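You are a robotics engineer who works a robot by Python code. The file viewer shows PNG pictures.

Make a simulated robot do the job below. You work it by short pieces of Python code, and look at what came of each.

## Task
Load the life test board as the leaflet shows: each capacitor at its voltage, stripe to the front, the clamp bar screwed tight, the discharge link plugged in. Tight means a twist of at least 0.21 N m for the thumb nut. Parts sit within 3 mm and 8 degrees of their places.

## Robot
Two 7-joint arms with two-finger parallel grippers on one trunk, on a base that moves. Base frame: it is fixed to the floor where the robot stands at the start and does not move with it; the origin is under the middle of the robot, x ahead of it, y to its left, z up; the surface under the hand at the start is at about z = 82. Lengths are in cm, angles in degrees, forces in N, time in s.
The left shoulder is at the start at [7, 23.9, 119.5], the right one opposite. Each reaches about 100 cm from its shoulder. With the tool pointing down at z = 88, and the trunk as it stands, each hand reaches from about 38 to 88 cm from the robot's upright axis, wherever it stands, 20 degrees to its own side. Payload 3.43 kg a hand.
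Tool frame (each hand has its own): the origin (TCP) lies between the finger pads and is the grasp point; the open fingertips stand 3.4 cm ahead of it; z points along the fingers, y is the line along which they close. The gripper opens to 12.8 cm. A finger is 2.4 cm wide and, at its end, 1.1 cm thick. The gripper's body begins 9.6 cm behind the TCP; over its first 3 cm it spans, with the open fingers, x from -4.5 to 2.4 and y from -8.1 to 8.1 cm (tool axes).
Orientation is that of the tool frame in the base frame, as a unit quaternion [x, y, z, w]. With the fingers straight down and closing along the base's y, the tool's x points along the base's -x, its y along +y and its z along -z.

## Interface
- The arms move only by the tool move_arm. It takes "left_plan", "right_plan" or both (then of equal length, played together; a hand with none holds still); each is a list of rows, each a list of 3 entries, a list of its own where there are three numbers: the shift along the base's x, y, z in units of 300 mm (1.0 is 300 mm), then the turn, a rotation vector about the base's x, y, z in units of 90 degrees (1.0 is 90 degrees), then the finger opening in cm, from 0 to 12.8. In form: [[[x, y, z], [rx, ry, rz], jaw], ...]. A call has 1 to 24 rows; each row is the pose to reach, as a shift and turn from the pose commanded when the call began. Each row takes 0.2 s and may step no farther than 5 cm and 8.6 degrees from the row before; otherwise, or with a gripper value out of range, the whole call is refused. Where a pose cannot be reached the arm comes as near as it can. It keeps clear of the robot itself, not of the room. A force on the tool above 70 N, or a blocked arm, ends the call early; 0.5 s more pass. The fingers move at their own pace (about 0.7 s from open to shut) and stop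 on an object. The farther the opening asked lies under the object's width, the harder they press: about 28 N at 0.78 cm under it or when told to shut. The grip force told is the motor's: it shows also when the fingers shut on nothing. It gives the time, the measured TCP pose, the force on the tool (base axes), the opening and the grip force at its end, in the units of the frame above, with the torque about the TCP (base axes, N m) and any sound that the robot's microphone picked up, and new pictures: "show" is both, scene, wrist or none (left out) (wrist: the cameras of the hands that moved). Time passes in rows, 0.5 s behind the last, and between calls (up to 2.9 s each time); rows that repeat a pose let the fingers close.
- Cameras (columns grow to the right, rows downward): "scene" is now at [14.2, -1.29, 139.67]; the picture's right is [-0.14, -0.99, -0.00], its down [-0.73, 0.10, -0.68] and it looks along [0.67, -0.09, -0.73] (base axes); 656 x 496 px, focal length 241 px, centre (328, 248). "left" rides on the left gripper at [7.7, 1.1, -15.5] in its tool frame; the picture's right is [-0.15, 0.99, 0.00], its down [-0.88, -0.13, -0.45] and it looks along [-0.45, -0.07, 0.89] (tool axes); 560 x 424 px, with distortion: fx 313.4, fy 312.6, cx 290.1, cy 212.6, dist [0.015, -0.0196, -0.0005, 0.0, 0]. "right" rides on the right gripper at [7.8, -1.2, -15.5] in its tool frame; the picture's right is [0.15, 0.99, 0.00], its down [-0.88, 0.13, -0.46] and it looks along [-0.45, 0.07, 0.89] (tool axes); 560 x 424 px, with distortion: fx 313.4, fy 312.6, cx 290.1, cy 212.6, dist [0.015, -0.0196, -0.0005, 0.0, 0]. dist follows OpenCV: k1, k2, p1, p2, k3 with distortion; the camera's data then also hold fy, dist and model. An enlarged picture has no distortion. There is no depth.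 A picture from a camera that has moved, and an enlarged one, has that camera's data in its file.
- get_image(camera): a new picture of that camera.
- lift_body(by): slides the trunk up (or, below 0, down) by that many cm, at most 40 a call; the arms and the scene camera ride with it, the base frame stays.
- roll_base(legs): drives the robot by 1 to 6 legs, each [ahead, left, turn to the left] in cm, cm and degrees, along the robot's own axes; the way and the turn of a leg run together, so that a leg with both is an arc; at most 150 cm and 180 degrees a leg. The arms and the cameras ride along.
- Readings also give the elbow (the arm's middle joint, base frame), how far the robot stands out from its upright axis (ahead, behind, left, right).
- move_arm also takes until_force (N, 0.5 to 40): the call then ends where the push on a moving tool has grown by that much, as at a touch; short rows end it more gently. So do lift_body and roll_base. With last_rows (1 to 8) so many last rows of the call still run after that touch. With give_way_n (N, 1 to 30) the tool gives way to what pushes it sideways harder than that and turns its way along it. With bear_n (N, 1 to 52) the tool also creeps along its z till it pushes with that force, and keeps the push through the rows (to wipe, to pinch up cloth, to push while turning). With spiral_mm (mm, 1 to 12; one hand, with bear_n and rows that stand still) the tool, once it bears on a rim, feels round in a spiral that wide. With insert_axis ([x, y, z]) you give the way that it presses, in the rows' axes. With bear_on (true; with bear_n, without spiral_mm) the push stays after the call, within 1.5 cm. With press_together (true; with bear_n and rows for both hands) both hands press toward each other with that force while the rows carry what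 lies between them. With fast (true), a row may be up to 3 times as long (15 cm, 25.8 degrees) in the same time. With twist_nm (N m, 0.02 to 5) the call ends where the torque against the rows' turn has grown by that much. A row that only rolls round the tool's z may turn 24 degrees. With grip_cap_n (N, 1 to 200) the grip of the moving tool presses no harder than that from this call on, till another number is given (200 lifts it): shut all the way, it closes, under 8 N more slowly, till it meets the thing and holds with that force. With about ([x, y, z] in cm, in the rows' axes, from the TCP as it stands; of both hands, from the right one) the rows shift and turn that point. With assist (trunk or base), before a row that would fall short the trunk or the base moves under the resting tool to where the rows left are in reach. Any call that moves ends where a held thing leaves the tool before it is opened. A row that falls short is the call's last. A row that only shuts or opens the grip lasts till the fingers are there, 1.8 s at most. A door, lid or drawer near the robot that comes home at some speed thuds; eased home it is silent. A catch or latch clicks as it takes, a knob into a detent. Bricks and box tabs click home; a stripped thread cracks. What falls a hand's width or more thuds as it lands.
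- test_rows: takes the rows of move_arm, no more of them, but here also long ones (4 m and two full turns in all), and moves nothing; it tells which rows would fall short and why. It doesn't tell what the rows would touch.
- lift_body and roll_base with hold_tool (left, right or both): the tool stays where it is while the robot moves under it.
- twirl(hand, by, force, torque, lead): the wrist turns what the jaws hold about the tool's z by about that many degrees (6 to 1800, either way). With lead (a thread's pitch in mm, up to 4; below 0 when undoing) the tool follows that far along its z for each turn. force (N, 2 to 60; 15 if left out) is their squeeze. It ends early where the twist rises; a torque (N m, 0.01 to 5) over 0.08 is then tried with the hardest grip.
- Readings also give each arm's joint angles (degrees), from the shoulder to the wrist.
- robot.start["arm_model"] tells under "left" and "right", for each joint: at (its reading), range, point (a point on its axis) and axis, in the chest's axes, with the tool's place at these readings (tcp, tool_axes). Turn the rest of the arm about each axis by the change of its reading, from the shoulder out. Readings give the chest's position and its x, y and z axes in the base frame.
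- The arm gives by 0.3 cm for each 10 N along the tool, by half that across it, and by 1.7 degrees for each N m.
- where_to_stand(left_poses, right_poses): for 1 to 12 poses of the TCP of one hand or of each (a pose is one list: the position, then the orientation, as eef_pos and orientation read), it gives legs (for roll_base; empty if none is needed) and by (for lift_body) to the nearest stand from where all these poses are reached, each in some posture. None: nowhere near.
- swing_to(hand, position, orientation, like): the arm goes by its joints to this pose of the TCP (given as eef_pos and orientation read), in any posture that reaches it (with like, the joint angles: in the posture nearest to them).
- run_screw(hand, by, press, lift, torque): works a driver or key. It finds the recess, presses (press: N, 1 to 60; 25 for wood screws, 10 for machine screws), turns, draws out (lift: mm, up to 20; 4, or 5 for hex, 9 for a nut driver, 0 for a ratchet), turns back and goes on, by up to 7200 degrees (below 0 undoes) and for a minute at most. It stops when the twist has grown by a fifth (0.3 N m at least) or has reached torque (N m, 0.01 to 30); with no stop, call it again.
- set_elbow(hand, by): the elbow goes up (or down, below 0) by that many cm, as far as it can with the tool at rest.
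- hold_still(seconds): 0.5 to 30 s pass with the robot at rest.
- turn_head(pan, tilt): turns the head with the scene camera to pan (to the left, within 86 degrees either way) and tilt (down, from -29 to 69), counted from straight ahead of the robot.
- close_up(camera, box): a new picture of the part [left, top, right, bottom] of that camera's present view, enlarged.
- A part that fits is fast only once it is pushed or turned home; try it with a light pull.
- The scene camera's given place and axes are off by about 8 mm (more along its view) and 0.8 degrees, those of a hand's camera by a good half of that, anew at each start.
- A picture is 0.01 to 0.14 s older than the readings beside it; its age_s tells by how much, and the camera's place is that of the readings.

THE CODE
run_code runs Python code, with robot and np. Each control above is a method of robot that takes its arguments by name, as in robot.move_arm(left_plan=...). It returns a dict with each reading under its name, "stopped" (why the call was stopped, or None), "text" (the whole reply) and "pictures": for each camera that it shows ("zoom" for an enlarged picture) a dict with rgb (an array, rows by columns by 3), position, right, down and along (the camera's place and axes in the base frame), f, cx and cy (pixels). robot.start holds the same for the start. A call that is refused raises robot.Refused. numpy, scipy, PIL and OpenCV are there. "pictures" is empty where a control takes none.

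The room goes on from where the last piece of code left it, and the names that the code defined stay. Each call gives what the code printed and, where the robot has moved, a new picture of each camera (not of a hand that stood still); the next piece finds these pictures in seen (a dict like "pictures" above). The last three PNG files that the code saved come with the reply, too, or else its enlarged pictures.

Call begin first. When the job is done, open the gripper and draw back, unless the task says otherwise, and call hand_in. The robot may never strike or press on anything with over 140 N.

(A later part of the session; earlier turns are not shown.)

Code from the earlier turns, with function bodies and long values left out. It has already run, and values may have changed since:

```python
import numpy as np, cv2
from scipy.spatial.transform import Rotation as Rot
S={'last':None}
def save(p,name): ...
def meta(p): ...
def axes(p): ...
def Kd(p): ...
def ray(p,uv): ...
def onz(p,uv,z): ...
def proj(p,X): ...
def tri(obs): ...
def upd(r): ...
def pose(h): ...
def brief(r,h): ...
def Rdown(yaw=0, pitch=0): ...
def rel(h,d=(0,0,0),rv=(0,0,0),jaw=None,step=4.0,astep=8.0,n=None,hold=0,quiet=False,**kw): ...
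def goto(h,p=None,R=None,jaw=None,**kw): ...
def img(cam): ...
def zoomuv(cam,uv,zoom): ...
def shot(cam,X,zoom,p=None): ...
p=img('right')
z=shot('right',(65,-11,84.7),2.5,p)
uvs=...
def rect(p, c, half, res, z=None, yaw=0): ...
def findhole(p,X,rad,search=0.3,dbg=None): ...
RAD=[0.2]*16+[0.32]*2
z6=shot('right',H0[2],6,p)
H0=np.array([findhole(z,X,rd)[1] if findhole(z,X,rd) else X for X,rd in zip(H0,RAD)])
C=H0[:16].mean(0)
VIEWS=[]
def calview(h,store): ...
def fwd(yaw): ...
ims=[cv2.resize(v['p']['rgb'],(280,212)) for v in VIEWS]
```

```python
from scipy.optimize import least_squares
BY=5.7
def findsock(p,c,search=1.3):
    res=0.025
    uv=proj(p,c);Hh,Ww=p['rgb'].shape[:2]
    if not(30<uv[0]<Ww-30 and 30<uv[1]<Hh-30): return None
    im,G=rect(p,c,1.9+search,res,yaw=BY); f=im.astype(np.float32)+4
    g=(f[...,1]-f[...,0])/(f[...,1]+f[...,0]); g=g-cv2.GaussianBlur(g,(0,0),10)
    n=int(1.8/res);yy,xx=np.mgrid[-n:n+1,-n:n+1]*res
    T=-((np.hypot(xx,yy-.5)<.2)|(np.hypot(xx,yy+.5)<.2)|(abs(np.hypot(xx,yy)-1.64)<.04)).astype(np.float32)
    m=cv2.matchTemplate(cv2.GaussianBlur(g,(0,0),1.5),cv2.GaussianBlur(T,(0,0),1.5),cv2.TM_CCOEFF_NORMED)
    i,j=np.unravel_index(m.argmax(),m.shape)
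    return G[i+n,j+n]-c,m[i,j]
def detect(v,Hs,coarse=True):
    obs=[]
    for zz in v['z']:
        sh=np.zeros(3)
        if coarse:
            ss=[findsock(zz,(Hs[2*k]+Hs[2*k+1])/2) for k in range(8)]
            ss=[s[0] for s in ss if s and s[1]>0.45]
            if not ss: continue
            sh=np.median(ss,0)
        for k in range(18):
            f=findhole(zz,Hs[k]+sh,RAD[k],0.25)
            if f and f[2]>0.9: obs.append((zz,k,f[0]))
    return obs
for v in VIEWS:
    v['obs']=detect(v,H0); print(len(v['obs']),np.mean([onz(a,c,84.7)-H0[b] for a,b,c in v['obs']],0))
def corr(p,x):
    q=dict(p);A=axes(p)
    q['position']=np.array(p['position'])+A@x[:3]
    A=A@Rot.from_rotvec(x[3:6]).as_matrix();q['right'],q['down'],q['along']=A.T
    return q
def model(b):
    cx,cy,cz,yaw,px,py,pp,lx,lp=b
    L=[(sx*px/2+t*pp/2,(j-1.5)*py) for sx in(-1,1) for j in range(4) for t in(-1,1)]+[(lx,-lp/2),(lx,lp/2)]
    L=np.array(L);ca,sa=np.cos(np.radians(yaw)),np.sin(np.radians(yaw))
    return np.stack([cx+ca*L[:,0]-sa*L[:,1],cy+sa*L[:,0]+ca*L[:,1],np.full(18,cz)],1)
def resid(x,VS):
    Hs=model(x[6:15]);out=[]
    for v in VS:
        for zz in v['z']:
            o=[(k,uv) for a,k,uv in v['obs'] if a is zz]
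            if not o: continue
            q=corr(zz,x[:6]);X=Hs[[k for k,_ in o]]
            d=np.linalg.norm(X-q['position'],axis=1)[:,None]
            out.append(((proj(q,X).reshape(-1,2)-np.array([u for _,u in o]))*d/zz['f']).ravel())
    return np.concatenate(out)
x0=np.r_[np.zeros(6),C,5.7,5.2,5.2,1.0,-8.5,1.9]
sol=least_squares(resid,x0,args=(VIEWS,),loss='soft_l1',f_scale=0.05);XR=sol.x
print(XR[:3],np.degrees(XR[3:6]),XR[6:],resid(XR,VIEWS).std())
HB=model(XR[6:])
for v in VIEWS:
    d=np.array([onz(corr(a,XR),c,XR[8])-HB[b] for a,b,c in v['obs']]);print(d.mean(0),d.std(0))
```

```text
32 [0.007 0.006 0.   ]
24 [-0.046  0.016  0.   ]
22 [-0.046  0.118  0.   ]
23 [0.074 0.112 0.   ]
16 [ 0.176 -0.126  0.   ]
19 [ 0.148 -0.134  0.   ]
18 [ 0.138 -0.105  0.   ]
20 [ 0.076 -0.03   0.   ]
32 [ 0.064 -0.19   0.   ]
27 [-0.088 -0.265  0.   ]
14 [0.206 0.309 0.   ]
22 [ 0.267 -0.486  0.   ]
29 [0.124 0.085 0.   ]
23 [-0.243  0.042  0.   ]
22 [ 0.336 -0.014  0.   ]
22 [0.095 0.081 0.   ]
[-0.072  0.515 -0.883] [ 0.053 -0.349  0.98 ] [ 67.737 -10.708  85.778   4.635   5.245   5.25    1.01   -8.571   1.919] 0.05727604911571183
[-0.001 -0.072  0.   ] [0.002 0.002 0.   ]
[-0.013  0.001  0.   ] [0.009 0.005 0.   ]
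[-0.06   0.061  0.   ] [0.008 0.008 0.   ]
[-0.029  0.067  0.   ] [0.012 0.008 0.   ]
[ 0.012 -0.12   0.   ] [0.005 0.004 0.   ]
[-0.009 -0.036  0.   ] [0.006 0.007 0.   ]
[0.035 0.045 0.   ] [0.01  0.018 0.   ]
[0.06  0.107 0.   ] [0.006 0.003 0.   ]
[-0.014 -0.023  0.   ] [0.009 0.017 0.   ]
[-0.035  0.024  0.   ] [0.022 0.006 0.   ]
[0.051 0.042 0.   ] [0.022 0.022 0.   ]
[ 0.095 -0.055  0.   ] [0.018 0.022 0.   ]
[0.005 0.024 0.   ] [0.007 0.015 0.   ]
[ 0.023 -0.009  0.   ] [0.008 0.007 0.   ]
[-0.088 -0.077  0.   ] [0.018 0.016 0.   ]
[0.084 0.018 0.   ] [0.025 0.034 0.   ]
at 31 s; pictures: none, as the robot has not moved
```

```python
def resid2(x,VS,fix=None,sp=0.04,sr=0.1):
    b=x[6:15].copy()
    if fix is not None: b[4:]=fix
    Hs=model(b);out=[]
    for n,v in enumerate(VS):
        e=x[16+6*n:22+6*n]; tcp=v['pose'][0]; Re=Rot.from_rotvec(np.radians(e[3:])).as_matrix()
        for zz in v['z']:
            o=[(k,uv) for a,k,uv in v['obs'] if a is zz]
            if not o: continue
            q=corr(zz,x[:6]);X=Hs[[k for k,_ in o]];q['f']=q['f']*(1+x[15])
            X=(X-tcp-e[:3])@Re+tcp
            d=np.linalg.norm(X-q['position'],axis=1)[:,None]
            out.append(((proj(q,X).reshape(-1,2)-np.array([u for _,u in o]))*d/zz['f']).ravel()/0.005)
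        out.append(e[:3]/sp);out.append(e[3:]/sr)
    out.append([x[15]/0.01])
    return np.concatenate(out)
for v in VIEWS: v['obs']=detect(v,H0)
for fix in (None,[5.2,5.2,1.0,-8.5,1.9]):
    s2=least_squares(resid2,np.r_[XR,0,np.zeros(6*len(VIEWS))],args=(VIEWS,fix),loss='soft_l1',f_scale=2,x_scale='jac',max_nfev=40);x=s2.x
    cov=np.linalg.pinv(s2.jac.T@s2.jac);sd=np.sqrt(np.diag(cov))
    print(x[:3],np.degrees(x[3:6]),x[6:16],s2.cost,len(s2.fun));print(sd[:3],np.degrees(sd[3:6]),sd[6:16]);print(x[16:].reshape(-1,6))
```

```text
[-0.187  0.254 -0.338] [-0.149  0.264 -0.379] [ 67.744 -10.709  85.766   6.153   5.156   5.156   0.992  -8.425   1.884   0.   ] 96.81429728743339 827
[0.028 0.055 0.145] [0.031 0.085 0.14 ] [0.014 0.014 0.082 0.16  0.021 0.021 0.004 0.034 0.008 0.001]
[[ 0.05   0.043 -0.049  0.026  0.039  0.026]
 [ 0.017 -0.007  0.037 -0.002  0.021 -0.058]
 [ 0.049 -0.073  0.098  0.045 -0.028 -0.063]
 [ 0.041 -0.046 -0.027 -0.064 -0.005  0.07 ]
 [-0.011  0.094  0.045  0.111 -0.059  0.049]
 [ 0.027  0.018  0.015  0.061 -0.013  0.111]
 [-0.041 -0.078 -0.033  0.046  0.055  0.092]
 [-0.056 -0.122 -0.016 -0.035 -0.018  0.052]
 [ 0.019  0.056  0.025  0.006 -0.1   -0.001]
 [ 0.059 -0.011  0.028 -0.092 -0.016 -0.166]
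 [-0.032  0.001 -0.085 -0.055  0.041 -0.063]
 [-0.097  0.093  0.042 -0.026  0.014 -0.059]
 [-0.029 -0.029 -0.005 -0.04   0.024  0.02 ]
 [-0.04  -0.011 -0.016  0.072 -0.029  0.027]
 [ 0.063  0.065  0.009  0.038 -0.093 -0.009]
 [-0.032 -0.002 -0.073 -0.058  0.051 -0.04 ]]
code10:21: RuntimeWarning: invalid value encountered in sqrt
  cov=np.linalg.pinv(s2.jac.T@s2.jac);sd=np.sqrt(np.diag(cov))
[-0.184  0.328 -0.616] [-0.15   0.249 -0.366] [   67.74    -10.708    85.773     6.135  8367.505 -1163.197  4604.281    92.489 -6724.459     0.   ] 104.13820508221387 827
[0.028 0.042 0.073] [0.031 0.084 0.14 ] [0.014 0.014 0.081 0.16    nan   nan   nan   nan 0.    0.   ]
[[ 0.035  0.037 -0.025  0.031  0.036  0.027]
 [ 0.019 -0.001  0.026 -0.006  0.033 -0.056]
 [ 0.053 -0.071  0.07   0.05  -0.022 -0.062]
 [ 0.043 -0.051 -0.038 -0.053  0.004  0.07 ]
 [-0.011  0.09   0.025  0.109 -0.035  0.046]
 [ 0.023  0.015  0.011  0.061  0.008  0.111]
 [-0.046 -0.074 -0.054  0.042  0.084  0.091]
 [-0.059 -0.115 -0.01  -0.044  0.01   0.052]
 [ 0.034  0.058  0.072 -0.003 -0.074 -0.001]
 [ 0.05  -0.016  0.019 -0.082 -0.003 -0.168]
 [-0.031 -0.    -0.08  -0.067  0.057 -0.064]
 [-0.098  0.088  0.039 -0.009  0.017 -0.059]
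 [-0.039 -0.023  0.044 -0.026  0.03   0.02 ]
 [-0.033 -0.009 -0.015  0.076  0.001  0.026]
 [ 0.068  0.069 -0.008  0.041 -0.104 -0.007]
 [-0.029 -0.002 -0.118 -0.053  0.058 -0.04 ]]
at 31 s; pictures: none, as the robot has not moved
```

```python
XR=s2.x[:15].copy(); XR[10:]=[5.2,5.2,1,-8.5,1.9]; HB=model(XR[6:]); H0=HB.copy(); BY=6.0
TV=[]
for pos,yaw in [((68,4,106),0),((58,-11,106),0),((68,-26,106),0)]:
    r=goto('right',pos,Rdown(yaw),hold=2,quiet=True); calview('right',VIEWS)
def trayview():
    p=img('right'); 
    zz=[shot('right',c,3.2,p) for c in ((68.5,-38,87.5),(69.8,-50,87.5))]
    TV.append(dict(p=p,z=zz,pose=pose('right')))
for pos,yaw in [((72,-44,101),0),((69,-46,101),-90),((66,-44,101),-180)]:
    r=goto('right',pos,Rdown(yaw),hold=2); trayview()
save(np.vstack([np.hstack([a['rgb'] for a in v['z']]) for v in TV]),'a.png')
for v in VIEWS[-3:]:
    v['obs']=detect(v,H0);print(len(v['obs']))
for fix in (None,[5.2,5.2,1.0,-8.5,1.9]):
    s2=least_squares(resid2,np.r_[XR,0,np.zeros(6*len(VIEWS))],args=(VIEWS,fix,0.05,0.07),loss='soft_l1',f_scale=2,x_scale='jac',max_nfev=40);x=s2.x
    cov=np.linalg.pinv(s2.jac.T@s2.jac);sd=np.sqrt(abs(np.diag(cov)))
    print(x[:3],np.degrees(x[3:6]),x[6:16],s2.cost,len(s2.fun));print(sd[:3],np.degrees(sd[3:6]),sd[6:16])
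print(x[16:].reshape(-1,6))
```

```text
right t 38.6 pos [ 72.11 -43.84 100.95] q [ 0.002  1.    -0.001  0.   ] F [-0.4, -1.0, 0.0] M [-0.03, 0.01, 0.04] w 12.81 g 0.1 stop None
   > right joints allow a turn about the tool's z of: [330.0, -10.0]
right t 41.5 pos [ 68.95 -46.18 100.92] q [ 0.707  0.707 -0.003 -0.001] F [0.2, -0.2, -0.7] M [0.01, 0.01, -0.02] w 12.81 g 0.1 stop None
   > right joints allow a turn about the tool's z of: [240.0, -100.0]
right t 44.4 pos [ 65.82 -44.08 101.15] q [ 1.     0.002 -0.001  0.001] F [-0.2, 0.3, 0.1] M [-0.01, -0.02, 0.03] w 12.81 g 0.0 stop None
   > right joints allow a turn about the tool's z of: [140.0, -200.0]
30
37
32
[-0.209  0.34  -0.668] [-0.161  0.285 -0.422] [ 67.736 -10.697  85.778   6.201   5.21    5.211   1.003  -8.514   1.904  -0.   ] 113.69702837633758 1043
[0.023 0.052 0.115] [0.022 0.052 0.086] [0.015 0.016 0.096 0.097 0.012 0.012 0.002 0.02  0.005 0.   ]
[-0.204  0.321 -0.616] [-0.162  0.277 -0.419] [  67.732  -10.698   85.775    6.195 -229.037 -873.515 -385.966  143.72   -50.492    0.   ] 120.67127362377717 1043
[0.023 0.047 0.084] [0.022 0.053 0.086] [0.015 0.016 0.094 0.098 0.    0.    0.    0.    0.    0.   ]
[[ 0.028  0.06  -0.022  0.023  0.041  0.026]
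 [ 0.004  0.019  0.03  -0.007  0.035 -0.054]
 [ 0.048 -0.048  0.073  0.046 -0.005 -0.061]
 [ 0.046 -0.036 -0.035 -0.035  0.01   0.071]
 [-0.001  0.106  0.028  0.083 -0.017  0.044]
 [ 0.025  0.019  0.013  0.052  0.009  0.113]
 [-0.058 -0.077 -0.051  0.042  0.058  0.093]
 [-0.077 -0.121 -0.008 -0.023 -0.     0.047]
 [ 0.034  0.06   0.074 -0.007 -0.059  0.   ]
 [ 0.049 -0.016  0.024 -0.077 -0.016 -0.168]
 [-0.029  0.004 -0.079 -0.043  0.043 -0.061]
 [-0.099  0.097  0.043  0.002 -0.003 -0.054]
 [-0.045 -0.011  0.048 -0.009  0.019  0.022]
 [-0.04   0.018 -0.011  0.057  0.005  0.029]
 [ 0.064  0.088 -0.003  0.052 -0.08  -0.005]
 [-0.039  0.02  -0.114 -0.045  0.046 -0.038]
 [ 0.052 -0.157  0.037 -0.058 -0.027 -0.003]
 [ 0.059 -0.059 -0.021  0.091 -0.035 -0.042]
 [-0.049 -0.013 -0.056 -0.051 -0.015  0.035]]
at 44 s; pictures: scene, right, a.png
```

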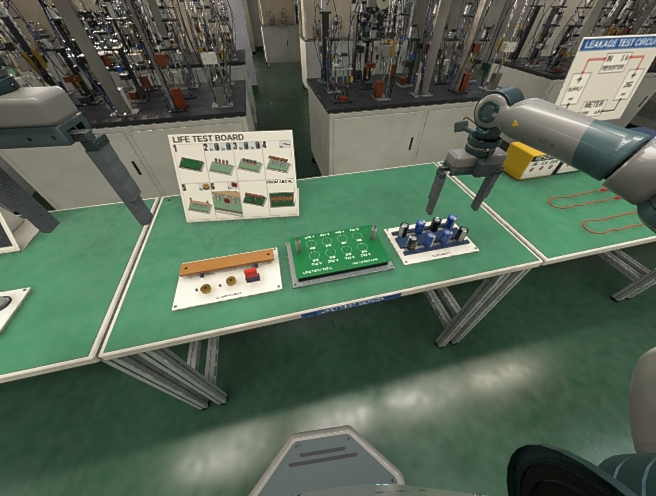

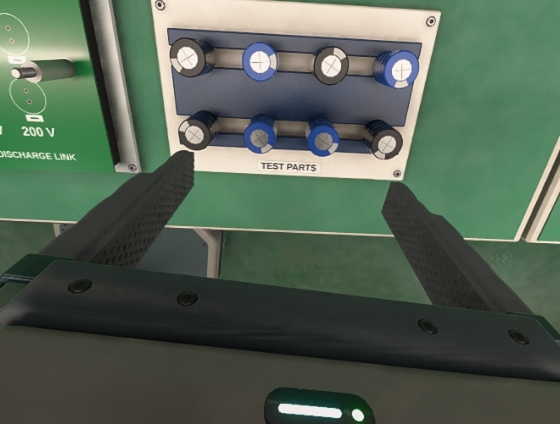

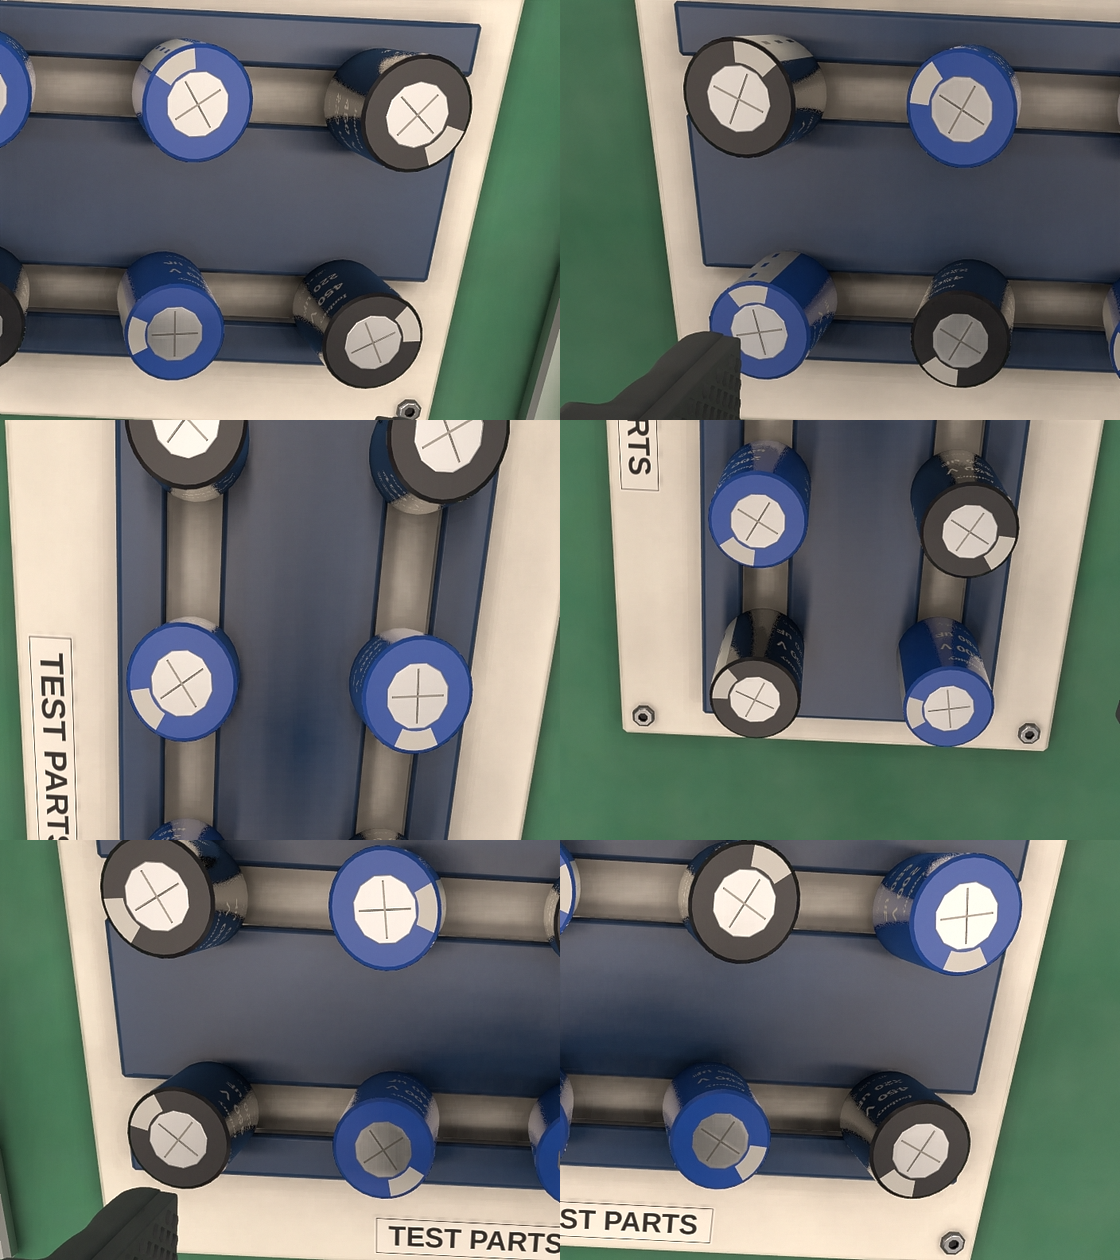

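```python
XR=s2.x[:15].copy(); XR[10:]=[5.2,5.2,1,-8.5,1.9]; HB=model(XR[6:]); H0=HB.copy(); BY=XR[9]; BZ=XR[8]
def cr(p): return corr(p,XR)
def tv(uv):
    i,j=int(uv[1]//420),int(uv[0]//560); return cr(TV[i]['z'][j]),(uv[0]-560*j,uv[1]-420*i)
capobs={'F1':[(418,113),(182,1140)],'F2':[(197,103),(183,679),(381,1150)],'F3':[(962,109),(758,520),(720,1141)],'F4':[(738,100),(755,699),(921,1152)],
'B1':[(374,342),(158,895)],'B2':[(175,335),(417,695),(385,909)],'B3':[(961,340),(969,531),(745,902)],'B4':[(758,331),(948,708),(967,914)]}
CAP={}
for k,o in capobs.items():
    X,e=tri([tv(u) for u in o]);CAP[k]=X;print(k,X,np.round(e,3))
ims=[rect(tv(capobs[k][0])[0],CAP[k],1.9,0.0125)[0] for k in ['B1','B2','B3','B4','F1','F2','F3','F4']]
save(np.vstack([np.hstack(ims[:4]),np.hstack(ims[4:])]),'a.png')
print(tri([tv((409,411)),]+[(cr(TV[2]['p']),(160,6))]))
print(tri([tv((643,716)),tv((952,1243))]))
```

```text
F1 [ 65.45  -35.214  88.466] [0.006 0.006]
F2 [ 66.064 -40.981  88.086] [0.151 0.101 0.096]
F3 [ 66.721 -46.997  88.212] [0.103 0.074 0.052]
F4 [ 67.378 -52.942  88.351] [0.12  0.1   0.054]
B1 [ 71.81  -34.456  88.391] [0.031 0.031]
B2 [ 72.449 -40.342  88.304] [0.115 0.086 0.036]
B3 [ 73.102 -46.33   88.129] [0.08  0.06  0.024]
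B4 [ 73.768 -52.368  88.035] [0.105 0.066 0.039]
(array([ 75.339, -30.63 ,  83.587]), [0.07435504290663883, 0.07435504290663951])
(array([ 63.036, -57.042,  82.88 ]), [0.015372710463704158, 0.01537271046371364])
at 44 s; pictures: a.png
```

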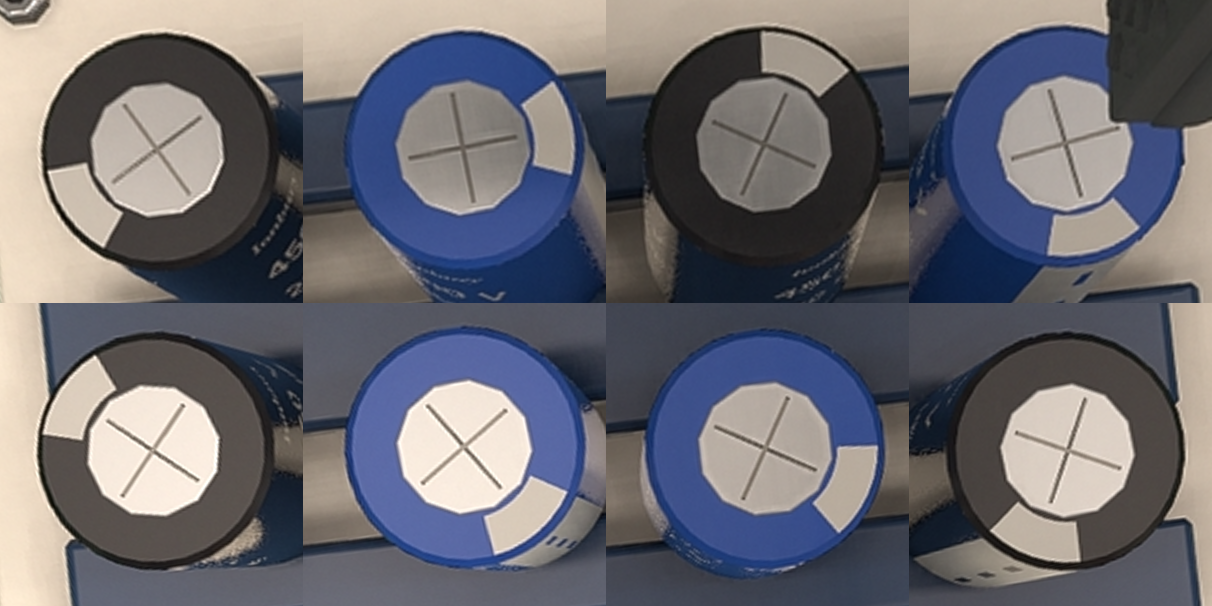

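```python
r=goto('right',(68,-44,100),Rdown(-180),jaw=4.4,hold=3)
ps=img('scene')
tcp,Rt=pose('right')
save(shot('scene',tcp,6,ps),'a.png')
p=img('right'); zz=shot('right',tcp+[0,0,-1.5],2.5,p); q=cr(zz)
im=zz['rgb'].copy()
for sy in(-1,1):
    for sx in (-1,1):
        for dz in (3.4,0):
            u=proj(q,tcp+Rt.apply([sx*1.2,sy*2.2,dz])); cv2.circle(im,(int(u[0]),int(u[1])),2,(255,0,0),-1)
save(cv2.resize(im,None,fx=2,fy=2),'b.png')
save(shot('scene',(69.5,-44,87),6,ps),'c.png')
```

```text
right t 45.3 pos [ 68.   -43.97 100.06] q [ 1.    -0.002 -0.002  0.   ] F [-0.2, 0.7, 0.2] M [0.0, -0.02, 0.0] w 4.35 g 0.0 stop None
   > right joints allow a turn about the tool's z of: [140.0, -190.0]
at 45 s; pictures: scene, right, a.png, b.png, c.png
```

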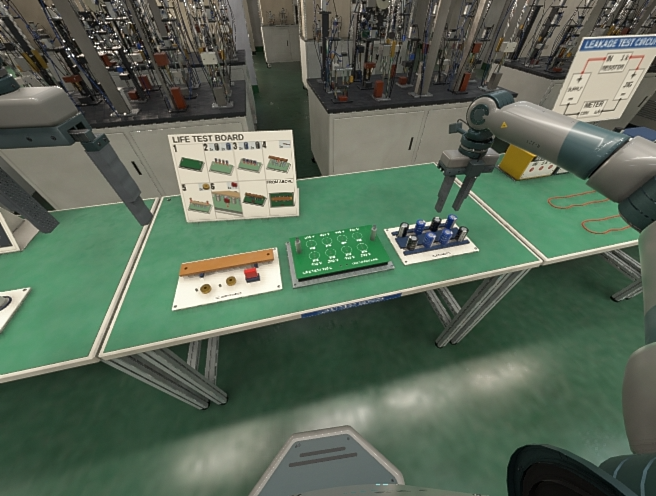

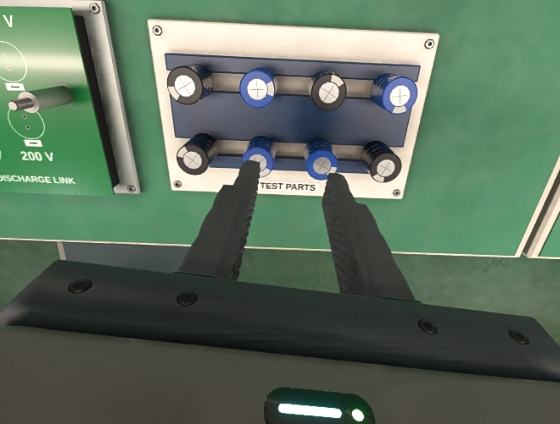

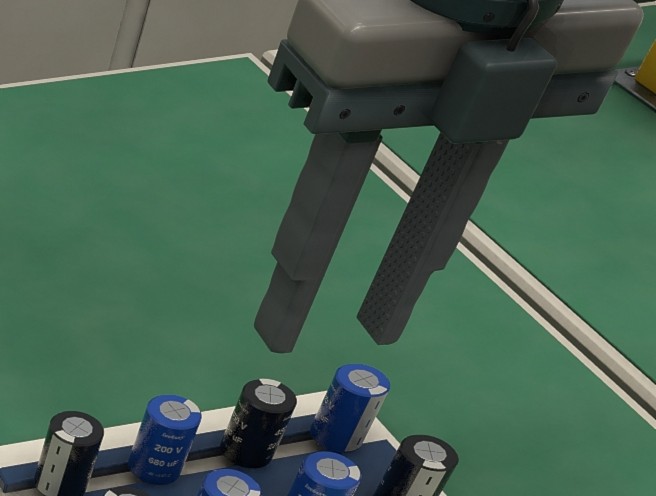

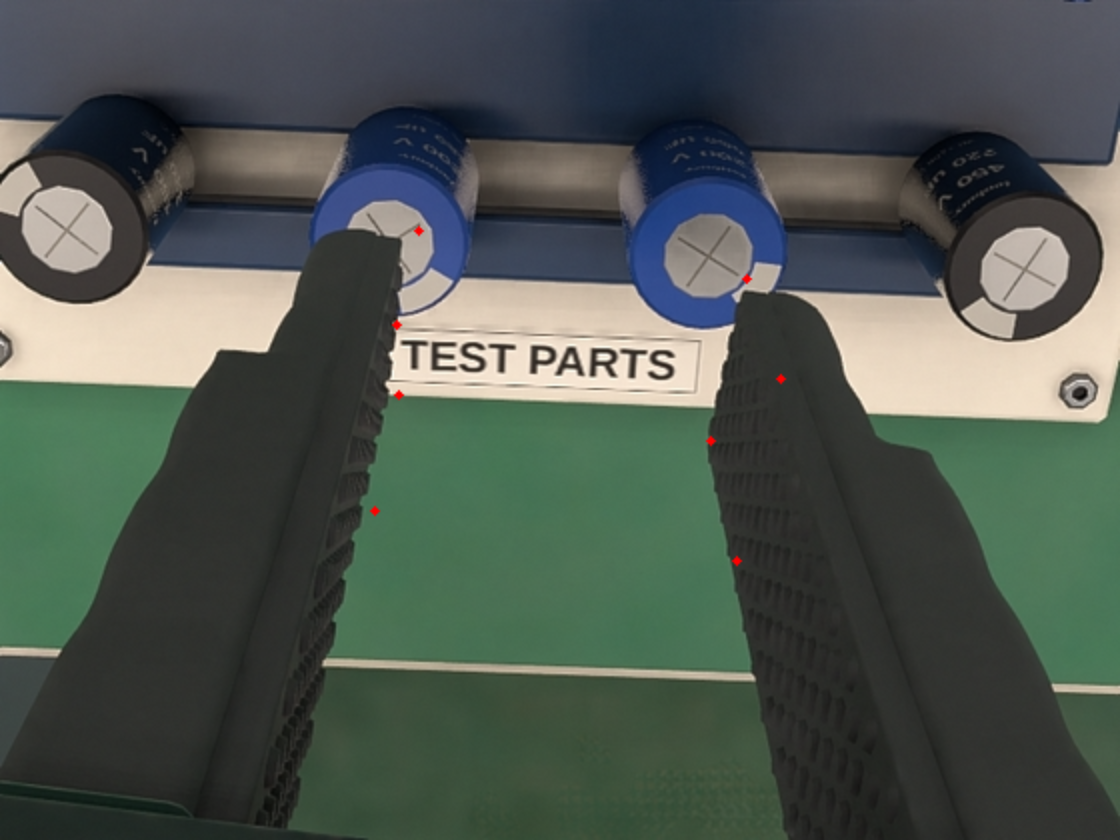

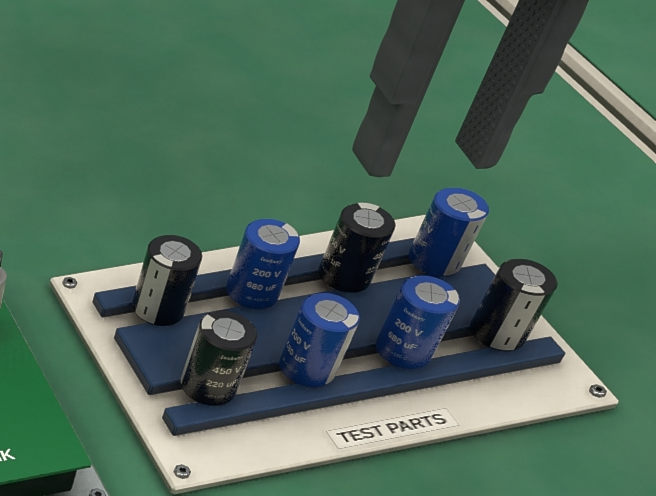

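```python
def viewcorr(zz,v,e):
    q=cr(zz);tcp=v['pose'][0];Re=Rot.from_rotvec(np.radians(e[3:])).as_matrix()
    q['position']=Re@(q['position']-tcp)+tcp+e[:3];A=Re@axes(q);q['right'],q['down'],q['along']=A.T
    return q
E=s2.x[16:].reshape(-1,6)
BC=XR[6:9].copy(); MRES=0.015; MH=(12,15)
def wh(im):
    f=im.astype(np.float32)+4
    return -(f[...,1]-f[...,0])/(f[...,1]+f[...,0])
stack=[];rgbs=[]
for v,e in zip(VIEWS,E):
    for zz in v['z']:
        q=viewcorr(zz,v,e); q2=dict(q);q2['rgb']=np.full(q['rgb'].shape[:2],255,np.uint8)
        im,G=rect(q,BC,MH,MRES*2,yaw=BY) if False else (None,None)
def warp(q,c,half,res,yaw):
    # fast homography warp for undistorted (zoom) pictures
    hx,hy=(half,half) if np.isscalar(half) else half
    nx,ny=int(round(2*hx/res)),int(round(2*hy/res))
    ca,sa=np.cos(np.radians(yaw)),np.sin(np.radians(yaw))
    eu=np.array([sa,-ca,0])*res; ev=np.array([-ca,-sa,0])*res
    o=np.array(c,float)-eu*(ny-1)/2-ev*(nx-1)/2
    K,_=Kd(q);Hm=K@axes(q).T@np.stack([eu,ev,o-q['position']],1)
    im=cv2.warpPerspective(q['rgb'],Hm,(ny,nx),flags=cv2.INTER_CUBIC|cv2.WARP_INVERSE_MAP)
    mk=cv2.warpPerspective(np.pad(np.ones((q['rgb'].shape[0]-6,q['rgb'].shape[1]-6),np.uint8),3),Hm,(ny,nx),flags=cv2.INTER_NEAREST|cv2.WARP_INVERSE_MAP)
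    return im,mk>0,(lambda u,v:o+np.multiply.outer(u,eu)+np.multiply.outer(v,ev))
MRES=0.02
for v,e in zip(VIEWS,E):
    for zz in v['z']:
        im,mk,MAPX=warp(viewcorr(zz,v,e),BC,MH,MRES,BY)
        a=im.astype(np.float16);a[~mk]=np.nan;rgbs.append(a)
A=np.stack(rgbs);del rgbs
A.sort(axis=0);cnt=(~np.isnan(A[...,0])).sum(0)
MAP=np.take_along_axis(A,np.repeat((np.maximum(cnt-1,0)//2)[None,...,None],3,-1),0)[0];del A
MAP=np.nan_to_num(MAP).astype(np.uint8);save(MAP,'a.png')
ps=cr if False else None
sc=img('scene')
for uv in [(183,222),(299,215)]: print(onz(sc,uv,82.6))
```

```text
[88.218 42.551 82.6  ]
[86.412 -0.081 82.6  ]
at 45 s; pictures: a.png
```

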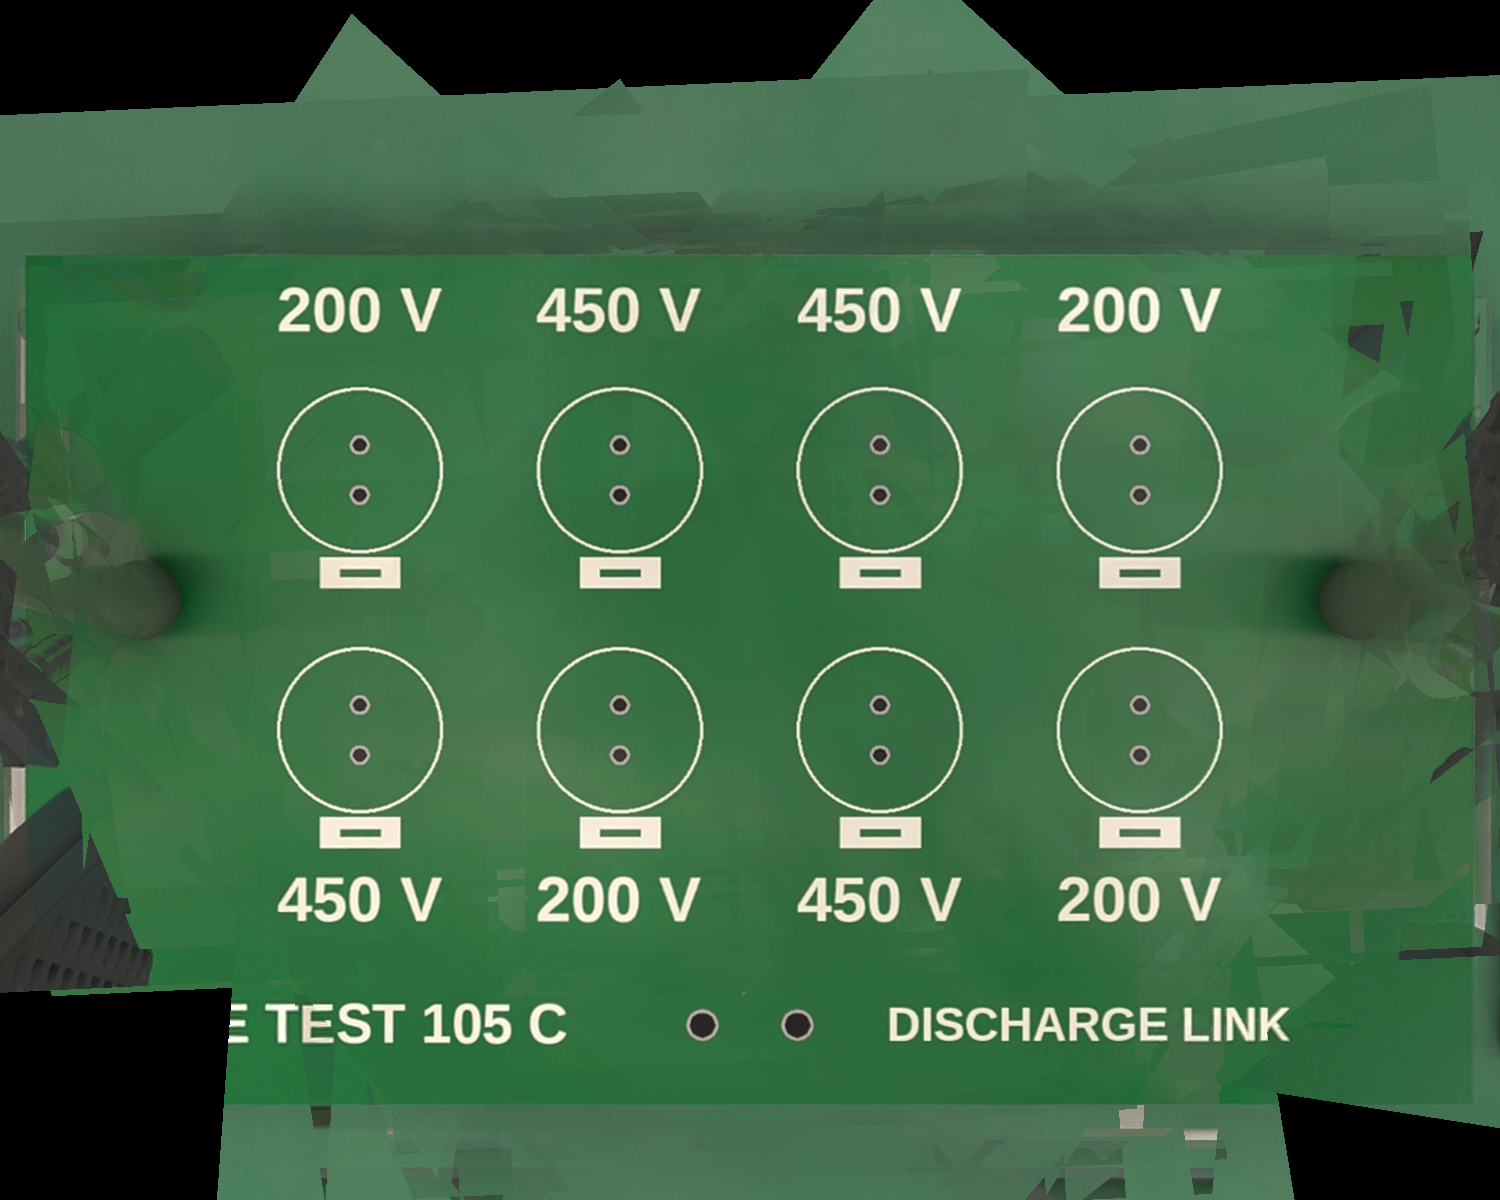

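```python
def feat(im):
    g=cv2.GaussianBlur(im[...,0].astype(np.float32),(0,0),1.2); return g-cv2.GaussianBlur(g,(0,0),14)
MF=feat(MAP)
mask=np.zeros(MF.shape,np.uint8);mask[280:1060,260:1270]=1
pts=cv2.goodFeaturesToTrack(MF,300,0.03,26,mask=mask,blockSize=21).reshape(-1,2).astype(int)
PTS=[tuple(a) for a in pts];print(len(PTS))
def B2W(lx,ly,lz=0):
    return BC+Rot.from_euler('z',BY,degrees=True).apply([lx,ly,lz])
def W2B(X): return Rot.from_euler('z',-BY,degrees=True).apply(np.array(X)-BC)
def matches(q,search=0.35,thr=0.88,n=24):
    im,mk,F=warp(q,BC,MH,MRES,BY); f=feat(im); s=int(search/MRES); out=[]
    for u,v in PTS:
        if not mk[v-n-3:v+n+4,u-n-3:u+n+4].all(): continue
        m=cv2.matchTemplate(f[v-n-s:v+n+s+1,u-n-s:u+n+s+1],MF[v-n:v+n+1,u-n:u+n+1],cv2.TM_CCOEFF_NORMED)
        i,j=np.unravel_index(m.argmax(),m.shape)
        if m[i,j]<thr or i in(0,2*s) or j in(0,2*s): continue
        di=0.5*(m[i-1,j]-m[i+1,j])/(m[i-1,j]-2*m[i,j]+m[i+1,j]);dj=0.5*(m[i,j-1]-m[i,j+1])/(m[i,j-1]-2*m[i,j]+m[i,j+1])
        out.append((F(float(u),float(v)),proj(q,F(u+j+dj-s,v+i+di-s))))
    return out
def shiftcam(q,tcp,e):
    q=dict(q);Re=Rot.from_rotvec(np.radians(e[3:])).as_matrix()
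    q['position']=Re@(q['position']-tcp)+tcp+e[:3];A=Re@axes(q);q['right'],q['down'],q['along']=A.T
    return q
def locate(qs,tcp,sp=0.1,sr=0.1,search=0.35,e0=None):
    e0=np.zeros(6) if e0 is None else e0
    ms=[matches(shiftcam(q,tcp,e0),search) for q in qs]
    def f(e):
        out=[e[:3]/sp,e[3:]/sr]
        for q,m in zip(qs,ms):
            if not m: continue
            X=np.array([a for a,b in m]);U=np.array([b for a,b in m]);qq=shiftcam(q,tcp,e)
            d=np.linalg.norm(X-qq['position'],axis=1)[:,None]
            out.append(((proj(qq,X).reshape(-1,2)-U)*d/q['f']).ravel()/0.007)
        return np.concatenate(out)
    s=least_squares(f,e0,loss='soft_l1',f_scale=1.5)
    return s.x,sum(map(len,ms)),float(np.median(abs(s.fun[6:]))*0.007) if len(s.fun)>6 else None
for n in (2,6,15):
    print(locate([cr(a) for a in VIEWS[n]['z']],VIEWS[n]['pose'][0]),E[n])
from scipy.ndimage import map_coordinates
def captop(q,X,ang=None,search=0.35,show=False):
    # centre, stripe angle (deg from +x, ccw), 12-gon apothem in plane z=X[2]
    res=0.008;im,mk,F=warp(q,X,2.0,res,0);g=im.astype(np.float32)[...,0];N=g.shape[0];c0=(N-1)/2
    ridge=cv2.GaussianBlur(g,(0,0),6)-cv2.GaussianBlur(g,(0,0),1.5)
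    n=int(1.15/res);yy,xx=np.mgrid[-n:n+1,-n:n+1]*res;T=(np.hypot(xx,yy)<0.83).astype(np.float32)
    s=int(search/res);ci=int(c0)
    m=cv2.matchTemplate(g[ci-n-s:ci+n+s+1,ci-n-s:ci+n+s+1],T,cv2.TM_CCOEFF_NORMED);i,j=np.unravel_index(m.argmax(),m.shape)
    cu,cv=ci+j-s,ci+i-s
    def samp(I,u,v,a,r): return map_coordinates(I,[v-np.multiply.outer(np.cos(a),r)/res,u-np.multiply.outer(np.sin(a),r)/res],order=1)
    aa=np.radians(np.arange(360));pr=samp(g,cu,cv,aa,np.linspace(1.0,1.3,8)).mean(1)
    k=np.ones(45)/45;sm=np.convolve(np.r_[pr,pr,pr],k,'same')[360:720];a0=np.argmax(sm)
    from scipy.optimize import minimize
    rr=np.linspace(0.08,0.62,50);four=np.radians([0,90,180,270])
    best=max(((samp(ridge,cu+du,cv+dv,np.radians(a0+da)+four,rr).mean(),cu+du,cv+dv,a0+da) for du in range(-6,7,2) for dv in range(-6,7,2) for da in range(-8,9,2)))
    o=minimize(lambda x:-samp(ridge,x[0],x[1],np.radians(x[2])+four,rr).mean(),best[1:],method='Nelder-Mead',options=dict(initial_simplex=np.array(best[1:])+np.vstack([np.zeros(3),np.eye(3)]),xatol=0.01))
    u,v,a=o.x
    # radial edge of the silver disc
    aa=np.radians(a+np.arange(35,326,2.5));r=np.arange(0.7,1.0,0.002);P=samp(cv2.GaussianBlur(g,(0,0),1.2),u,v,aa,r)
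    D=-np.gradient(P,axis=1);w=np.maximum(D-0.4*D.max(1,keepdims=True),0);re=(w*r).sum(1)/w.sum(1)
    A=np.stack([np.ones_like(aa),np.cos(aa),np.sin(aa)],1);co=np.linalg.lstsq(A,re,rcond=None)[0]
    out=dict(c=F(u,v),ang=(a+180)%360-180,r=co[0],off=co[1:],score=-o.fun)
    if show:
        im=im.copy();cv2.circle(im,(int(u*16),int(v*16)),int(1.5/res*16),(255,0,0),1,cv2.LINE_AA,4)
        cv2.line(im,(int(u),int(v)),(int(u-np.sin(np.radians(a))*220),int(v-np.cos(np.radians(a))*220)),(0,255,0),1);out['im']=im
    return out
ANG={}
for k,o in capobs.items():
    X=CAP[k].copy();X[2]=88.25;rs=[captop(tv(u)[0],X) for u in o]
    for a in rs: print(k,a['c'],round(a['ang'],2),round(a['r'],4),a['off'],round(a['score'],1))
    CAP[k]=np.mean([a['c'] for a in rs],0);ANG[k]=np.median([a['ang'] for a in rs])
```

```text
118
(array([ 0.028, -0.045,  0.071,  0.048, -0.117, -0.062]), 43, 0.0014986174388007226) [ 0.048 -0.048  0.073  0.046 -0.005 -0.061]
(array([-0.05 , -0.08 , -0.045,  0.059,  0.124,  0.093]), 78, 0.0020308737048564955) [-0.058 -0.077 -0.051  0.042  0.058  0.093]
(array([-0.049,  0.027, -0.116, -0.071, -0.027, -0.04 ]), 47, 0.0014208310150606068) [-0.039  0.02  -0.114 -0.045  0.046 -0.038]
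F1 [ 65.506 -35.156  88.25 ] 56.48 0.8205 [-0.002 -0.008] 56.1
F1 [ 65.382 -35.033  88.25 ] 56.34 0.8241 [ 0.008 -0.005] 41.4
F2 [ 66.151 -41.124  88.25 ] -138.6 0.8169 [-0.005 -0.004] 55.6
F2 [ 66.057 -40.981  88.25 ] -138.54 0.8159 [0.001 0.   ] 55.0
F2 [ 66.032 -41.004  88.25 ] -138.62 0.8251 [ 0.008 -0.004] 21.6
F3 [ 66.793 -47.093  88.25 ] -113.55 0.8172 [-0.003  0.001] 41.4
F3 [ 66.697 -46.945  88.25 ] -113.63 0.8153 [0.001 0.005] 51.0
F3 [ 66.68  -46.977  88.25 ] -113.68 0.8288 [0.003 0.003] 22.0
F4 [ 67.437 -53.063  88.25 ] 161.47 0.82 [-0.004  0.005] 50.2
F4 [ 67.337 -52.905  88.25 ] 161.25 0.8192 [-0.001  0.009] 48.7
F4 [ 67.328 -52.951  88.25 ] 161.35 0.8245 [0.004 0.007] 43.2
B1 [ 71.87  -34.472  88.25 ] 126.25 0.8275 [-0.005 -0.007] 34.0
B1 [ 71.751 -34.343  88.25 ] 126.53 0.819 [ 0.001 -0.007] 56.9
B2 [ 72.516 -40.438  88.25 ] -78.77 0.8267 [-0.005 -0.004] 24.9
B2 [ 72.42  -40.297  88.25 ] -78.75 0.8193 [-0.007  0.   ] 46.5
B2 [ 72.401 -40.314  88.25 ] -78.56 0.816 [-0.    -0.001] 53.2
B3 [ 73.156 -46.406  88.25 ] -23.73 0.8304 [-0.004 -0.   ] 23.5
B3 [ 73.058 -46.263  88.25 ] -23.66 0.8219 [-0.004  0.005] 45.4
B3 [ 73.049 -46.286  88.25 ] -23.54 0.822 [0.001 0.001] 54.2
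B4 [ 73.801 -52.376  88.25 ] -163.68 0.8165 [-0.014  0.015] 34.9
B4 [ 73.697 -52.225  88.25 ] -163.86 0.82 [-0.008  0.01 ] 38.6
B4 [ 73.7   -52.261  88.25 ] -163.66 0.8201 [-0.004  0.007] 48.4
at 45 s; pictures: none, as the robot has not moved
```

```python
YAW={'right':-180.,'left':0.}
def yawof(R):
    f=R.apply([-1,0,0]);return np.degrees(np.arctan2(f[1],f[0]))
def wrap(a): return (a+180)%360-180
def fly(h,p,yaw,jaw=None,hold=2,**kw):
    # straight line with an unwrapped yaw, tool down
    while True:
        p0,R0=pose(h);y0=YAW[h]+wrap(yawof(R0)-YAW[h]);dy=yaw-y0;d=np.array(p,float)-p0
        k=int(max(1,np.ceil(abs(dy)/160),np.ceil(np.linalg.norm(d)/80)))
        r=goto(h,p0+d/k,Rdown(y0+dy/k),jaw,hold=hold if k==1 else 0,**kw);YAW[h]=y0+dy/k
        if k==1 or r['stopped']: return r
def toolpose(h,p=None):
    # finer tool orientation from the camera's axes
    return pose(h)
def hovercap(name,yaw):
    fly('right',list(CAP[name][:2])+[93.4],yaw,jaw=4.6)
    return meascap(CAP[name])
def meascap(X,z=6):
    p=img('right');q=cr(shot('right',X,z,cr(p)));m=captop(q,X,show=True);tcp,Rt=pose('right')
    m['tool']=Rt.inv().apply(m['c']-tcp);m['dang']=wrap(m['ang']-yawof(Rt));m['q']=q
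    print('cap',m['c'],'ang',round(m['ang'],2),'r',round(m['r'],4),'tool',m['tool'],'dang',round(m['dang'],2),'score',round(m['score']))
    return m
m=hovercap('F2',ANG['F2']);save(m['im'],'a.png')
```

```text
right t 46.9 pos [ 66.45 -40.87  93.26] q [0.935 0.354 0.005 0.001] F [-0.6, -0.1, 0.6] M [-0.01, -0.03, -0.02] w 4.54 g 0.1 stop None
   > right joints allow a turn about the tool's z of: [180.0, -160.0]
cap [ 66.188 -41.076  88.25 ] ang -137.8 r 0.8259 tool [-0.376 -0.047  5.007] dang 0.73 score 29
at 47 s; pictures: scene, right, a.png
```

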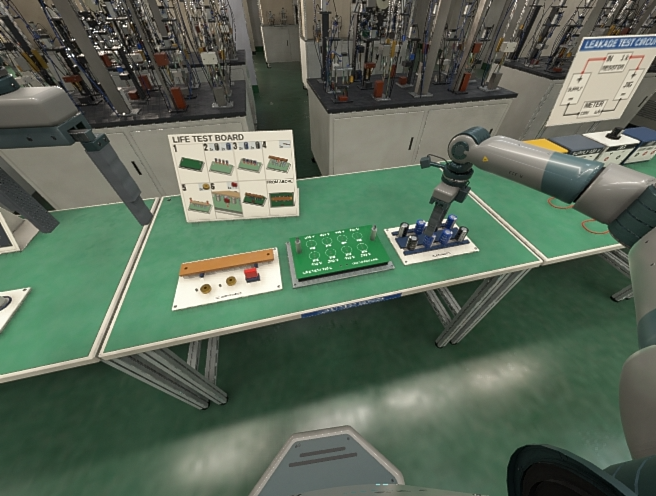

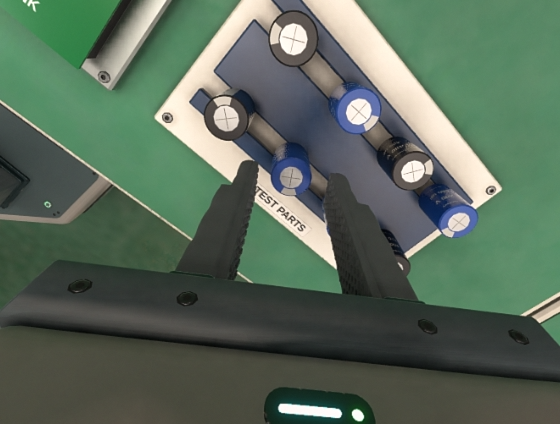

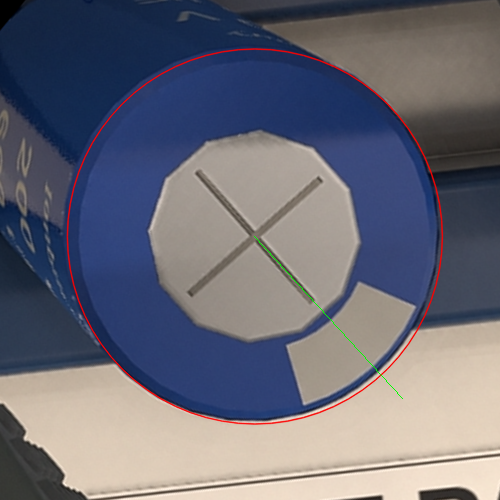

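```python
r=upd(robot.hold_still(seconds=1));brief(r,'right');m=meascap(CAP['F2'])
for i in range(2):
    r=goto('right',list(m['c'][:2])+[93.4],Rdown(ANG['F2']),hold=1);m=meascap(CAP['F2'])
r=upd(robot.hold_still(seconds=1));brief(r,'right');m=meascap(CAP['F2'])
```

```text
right t 47.9 pos [ 66.44 -40.88  93.26] q [0.935 0.354 0.005 0.001] F [-0.3, -0.1, 0.3] M [-0.01, 0.0, 0.01] w 4.54 g 0.0 stop None
cap [ 66.192 -41.091  88.25 ] ang -137.95 r 0.8266 tool [-0.369 -0.034  5.007] dang 0.57 score 29
right t 48.7 pos [ 66.03 -41.13  93.6 ] q [ 0.935  0.354  0.    -0.002] F [0.3, -0.4, 0.6] M [-0.01, -0.01, -0.03] w 4.54 g 0.0 stop None
   > right joints allow a turn about the tool's z of: [180.0, -160.0]
cap [ 66.004 -41.087  88.25 ] ang -137.98 r 0.8233 tool [ 0.001 -0.029  5.35 ] dang 0.55 score 28
right t 49.2 pos [ 65.92 -41.24  93.3 ] q [ 0.935  0.354  0.    -0.002] F [-0.2, 0.0, -0.6] M [0.01, 0.0, 0.03] w 4.54 g 0.0 stop None
   > right joints allow a turn about the tool's z of: [180.0, -160.0]
cap [ 65.999 -41.117  88.25 ] ang -137.98 r 0.8241 tool [ 0.134 -0.021  5.05 ] dang 0.55 score 26
right t 50.2 pos [ 65.91 -41.23  93.29] q [ 0.935  0.354  0.    -0.002] F [0.2, 0.4, -0.2] M [-0.01, 0.02, 0.0] w 4.54 g 0.1 stop None
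cap [ 65.997 -41.118  88.25 ] ang -137.95 r 0.8245 tool [ 0.133 -0.007  5.04 ] dang 0.58 score 26
at 50 s; pictures: scene, 150_zoom.png, 153_zoom.png, 156_zoom.png
```

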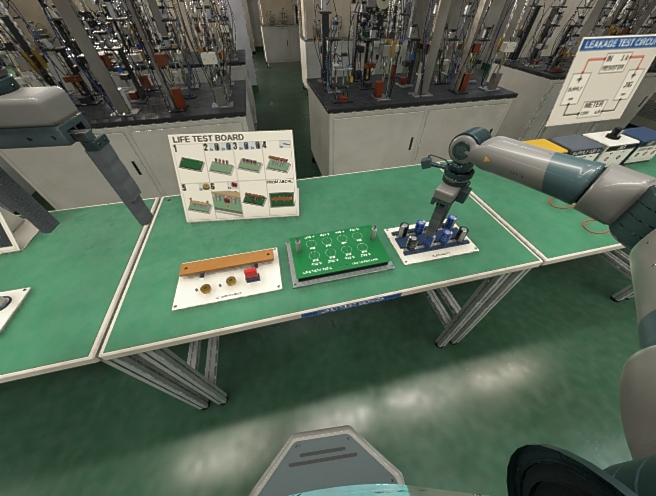

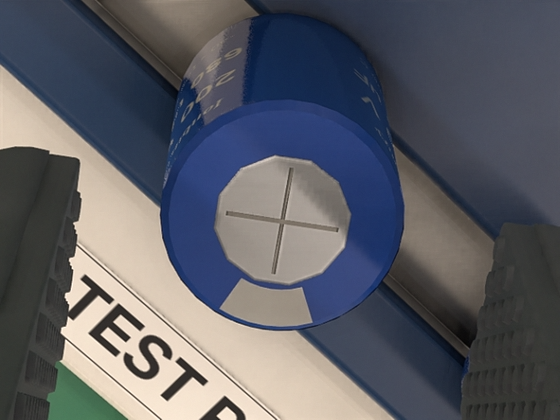

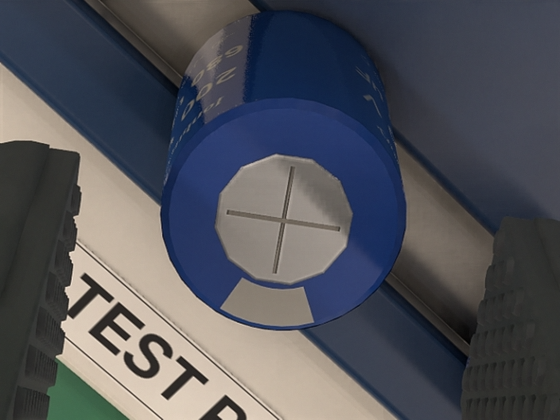

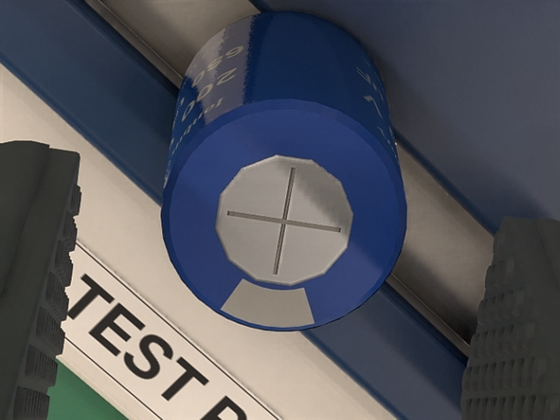

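```python
r=goto('right',list(m['c'][:2])+[88.85],Rdown(ANG['F2']),step=1.5,hold=1,until_force=4);m=meascap(CAP['F2'],4)
save(m['q'],'a.png'); save(shot('scene',CAP['F2'],6),'b.png')
```

```text
right t 52.5 pos [ 65.9  -40.84  88.86] q [ 0.936  0.353 -0.002  0.002] F [-0.4, 0.4, 0.0] M [-0.02, 0.0, 0.02] w 4.54 g 0.1 stop None
   > right joints allow a turn about the tool's z of: [180.0, -160.0]
cap [ 66.044 -41.084  88.25 ] ang -138.16 r 0.826 tool [-0.05   0.277  0.611] dang 0.52 score 32
at 53 s; pictures: scene, right, a.png, b.png
```

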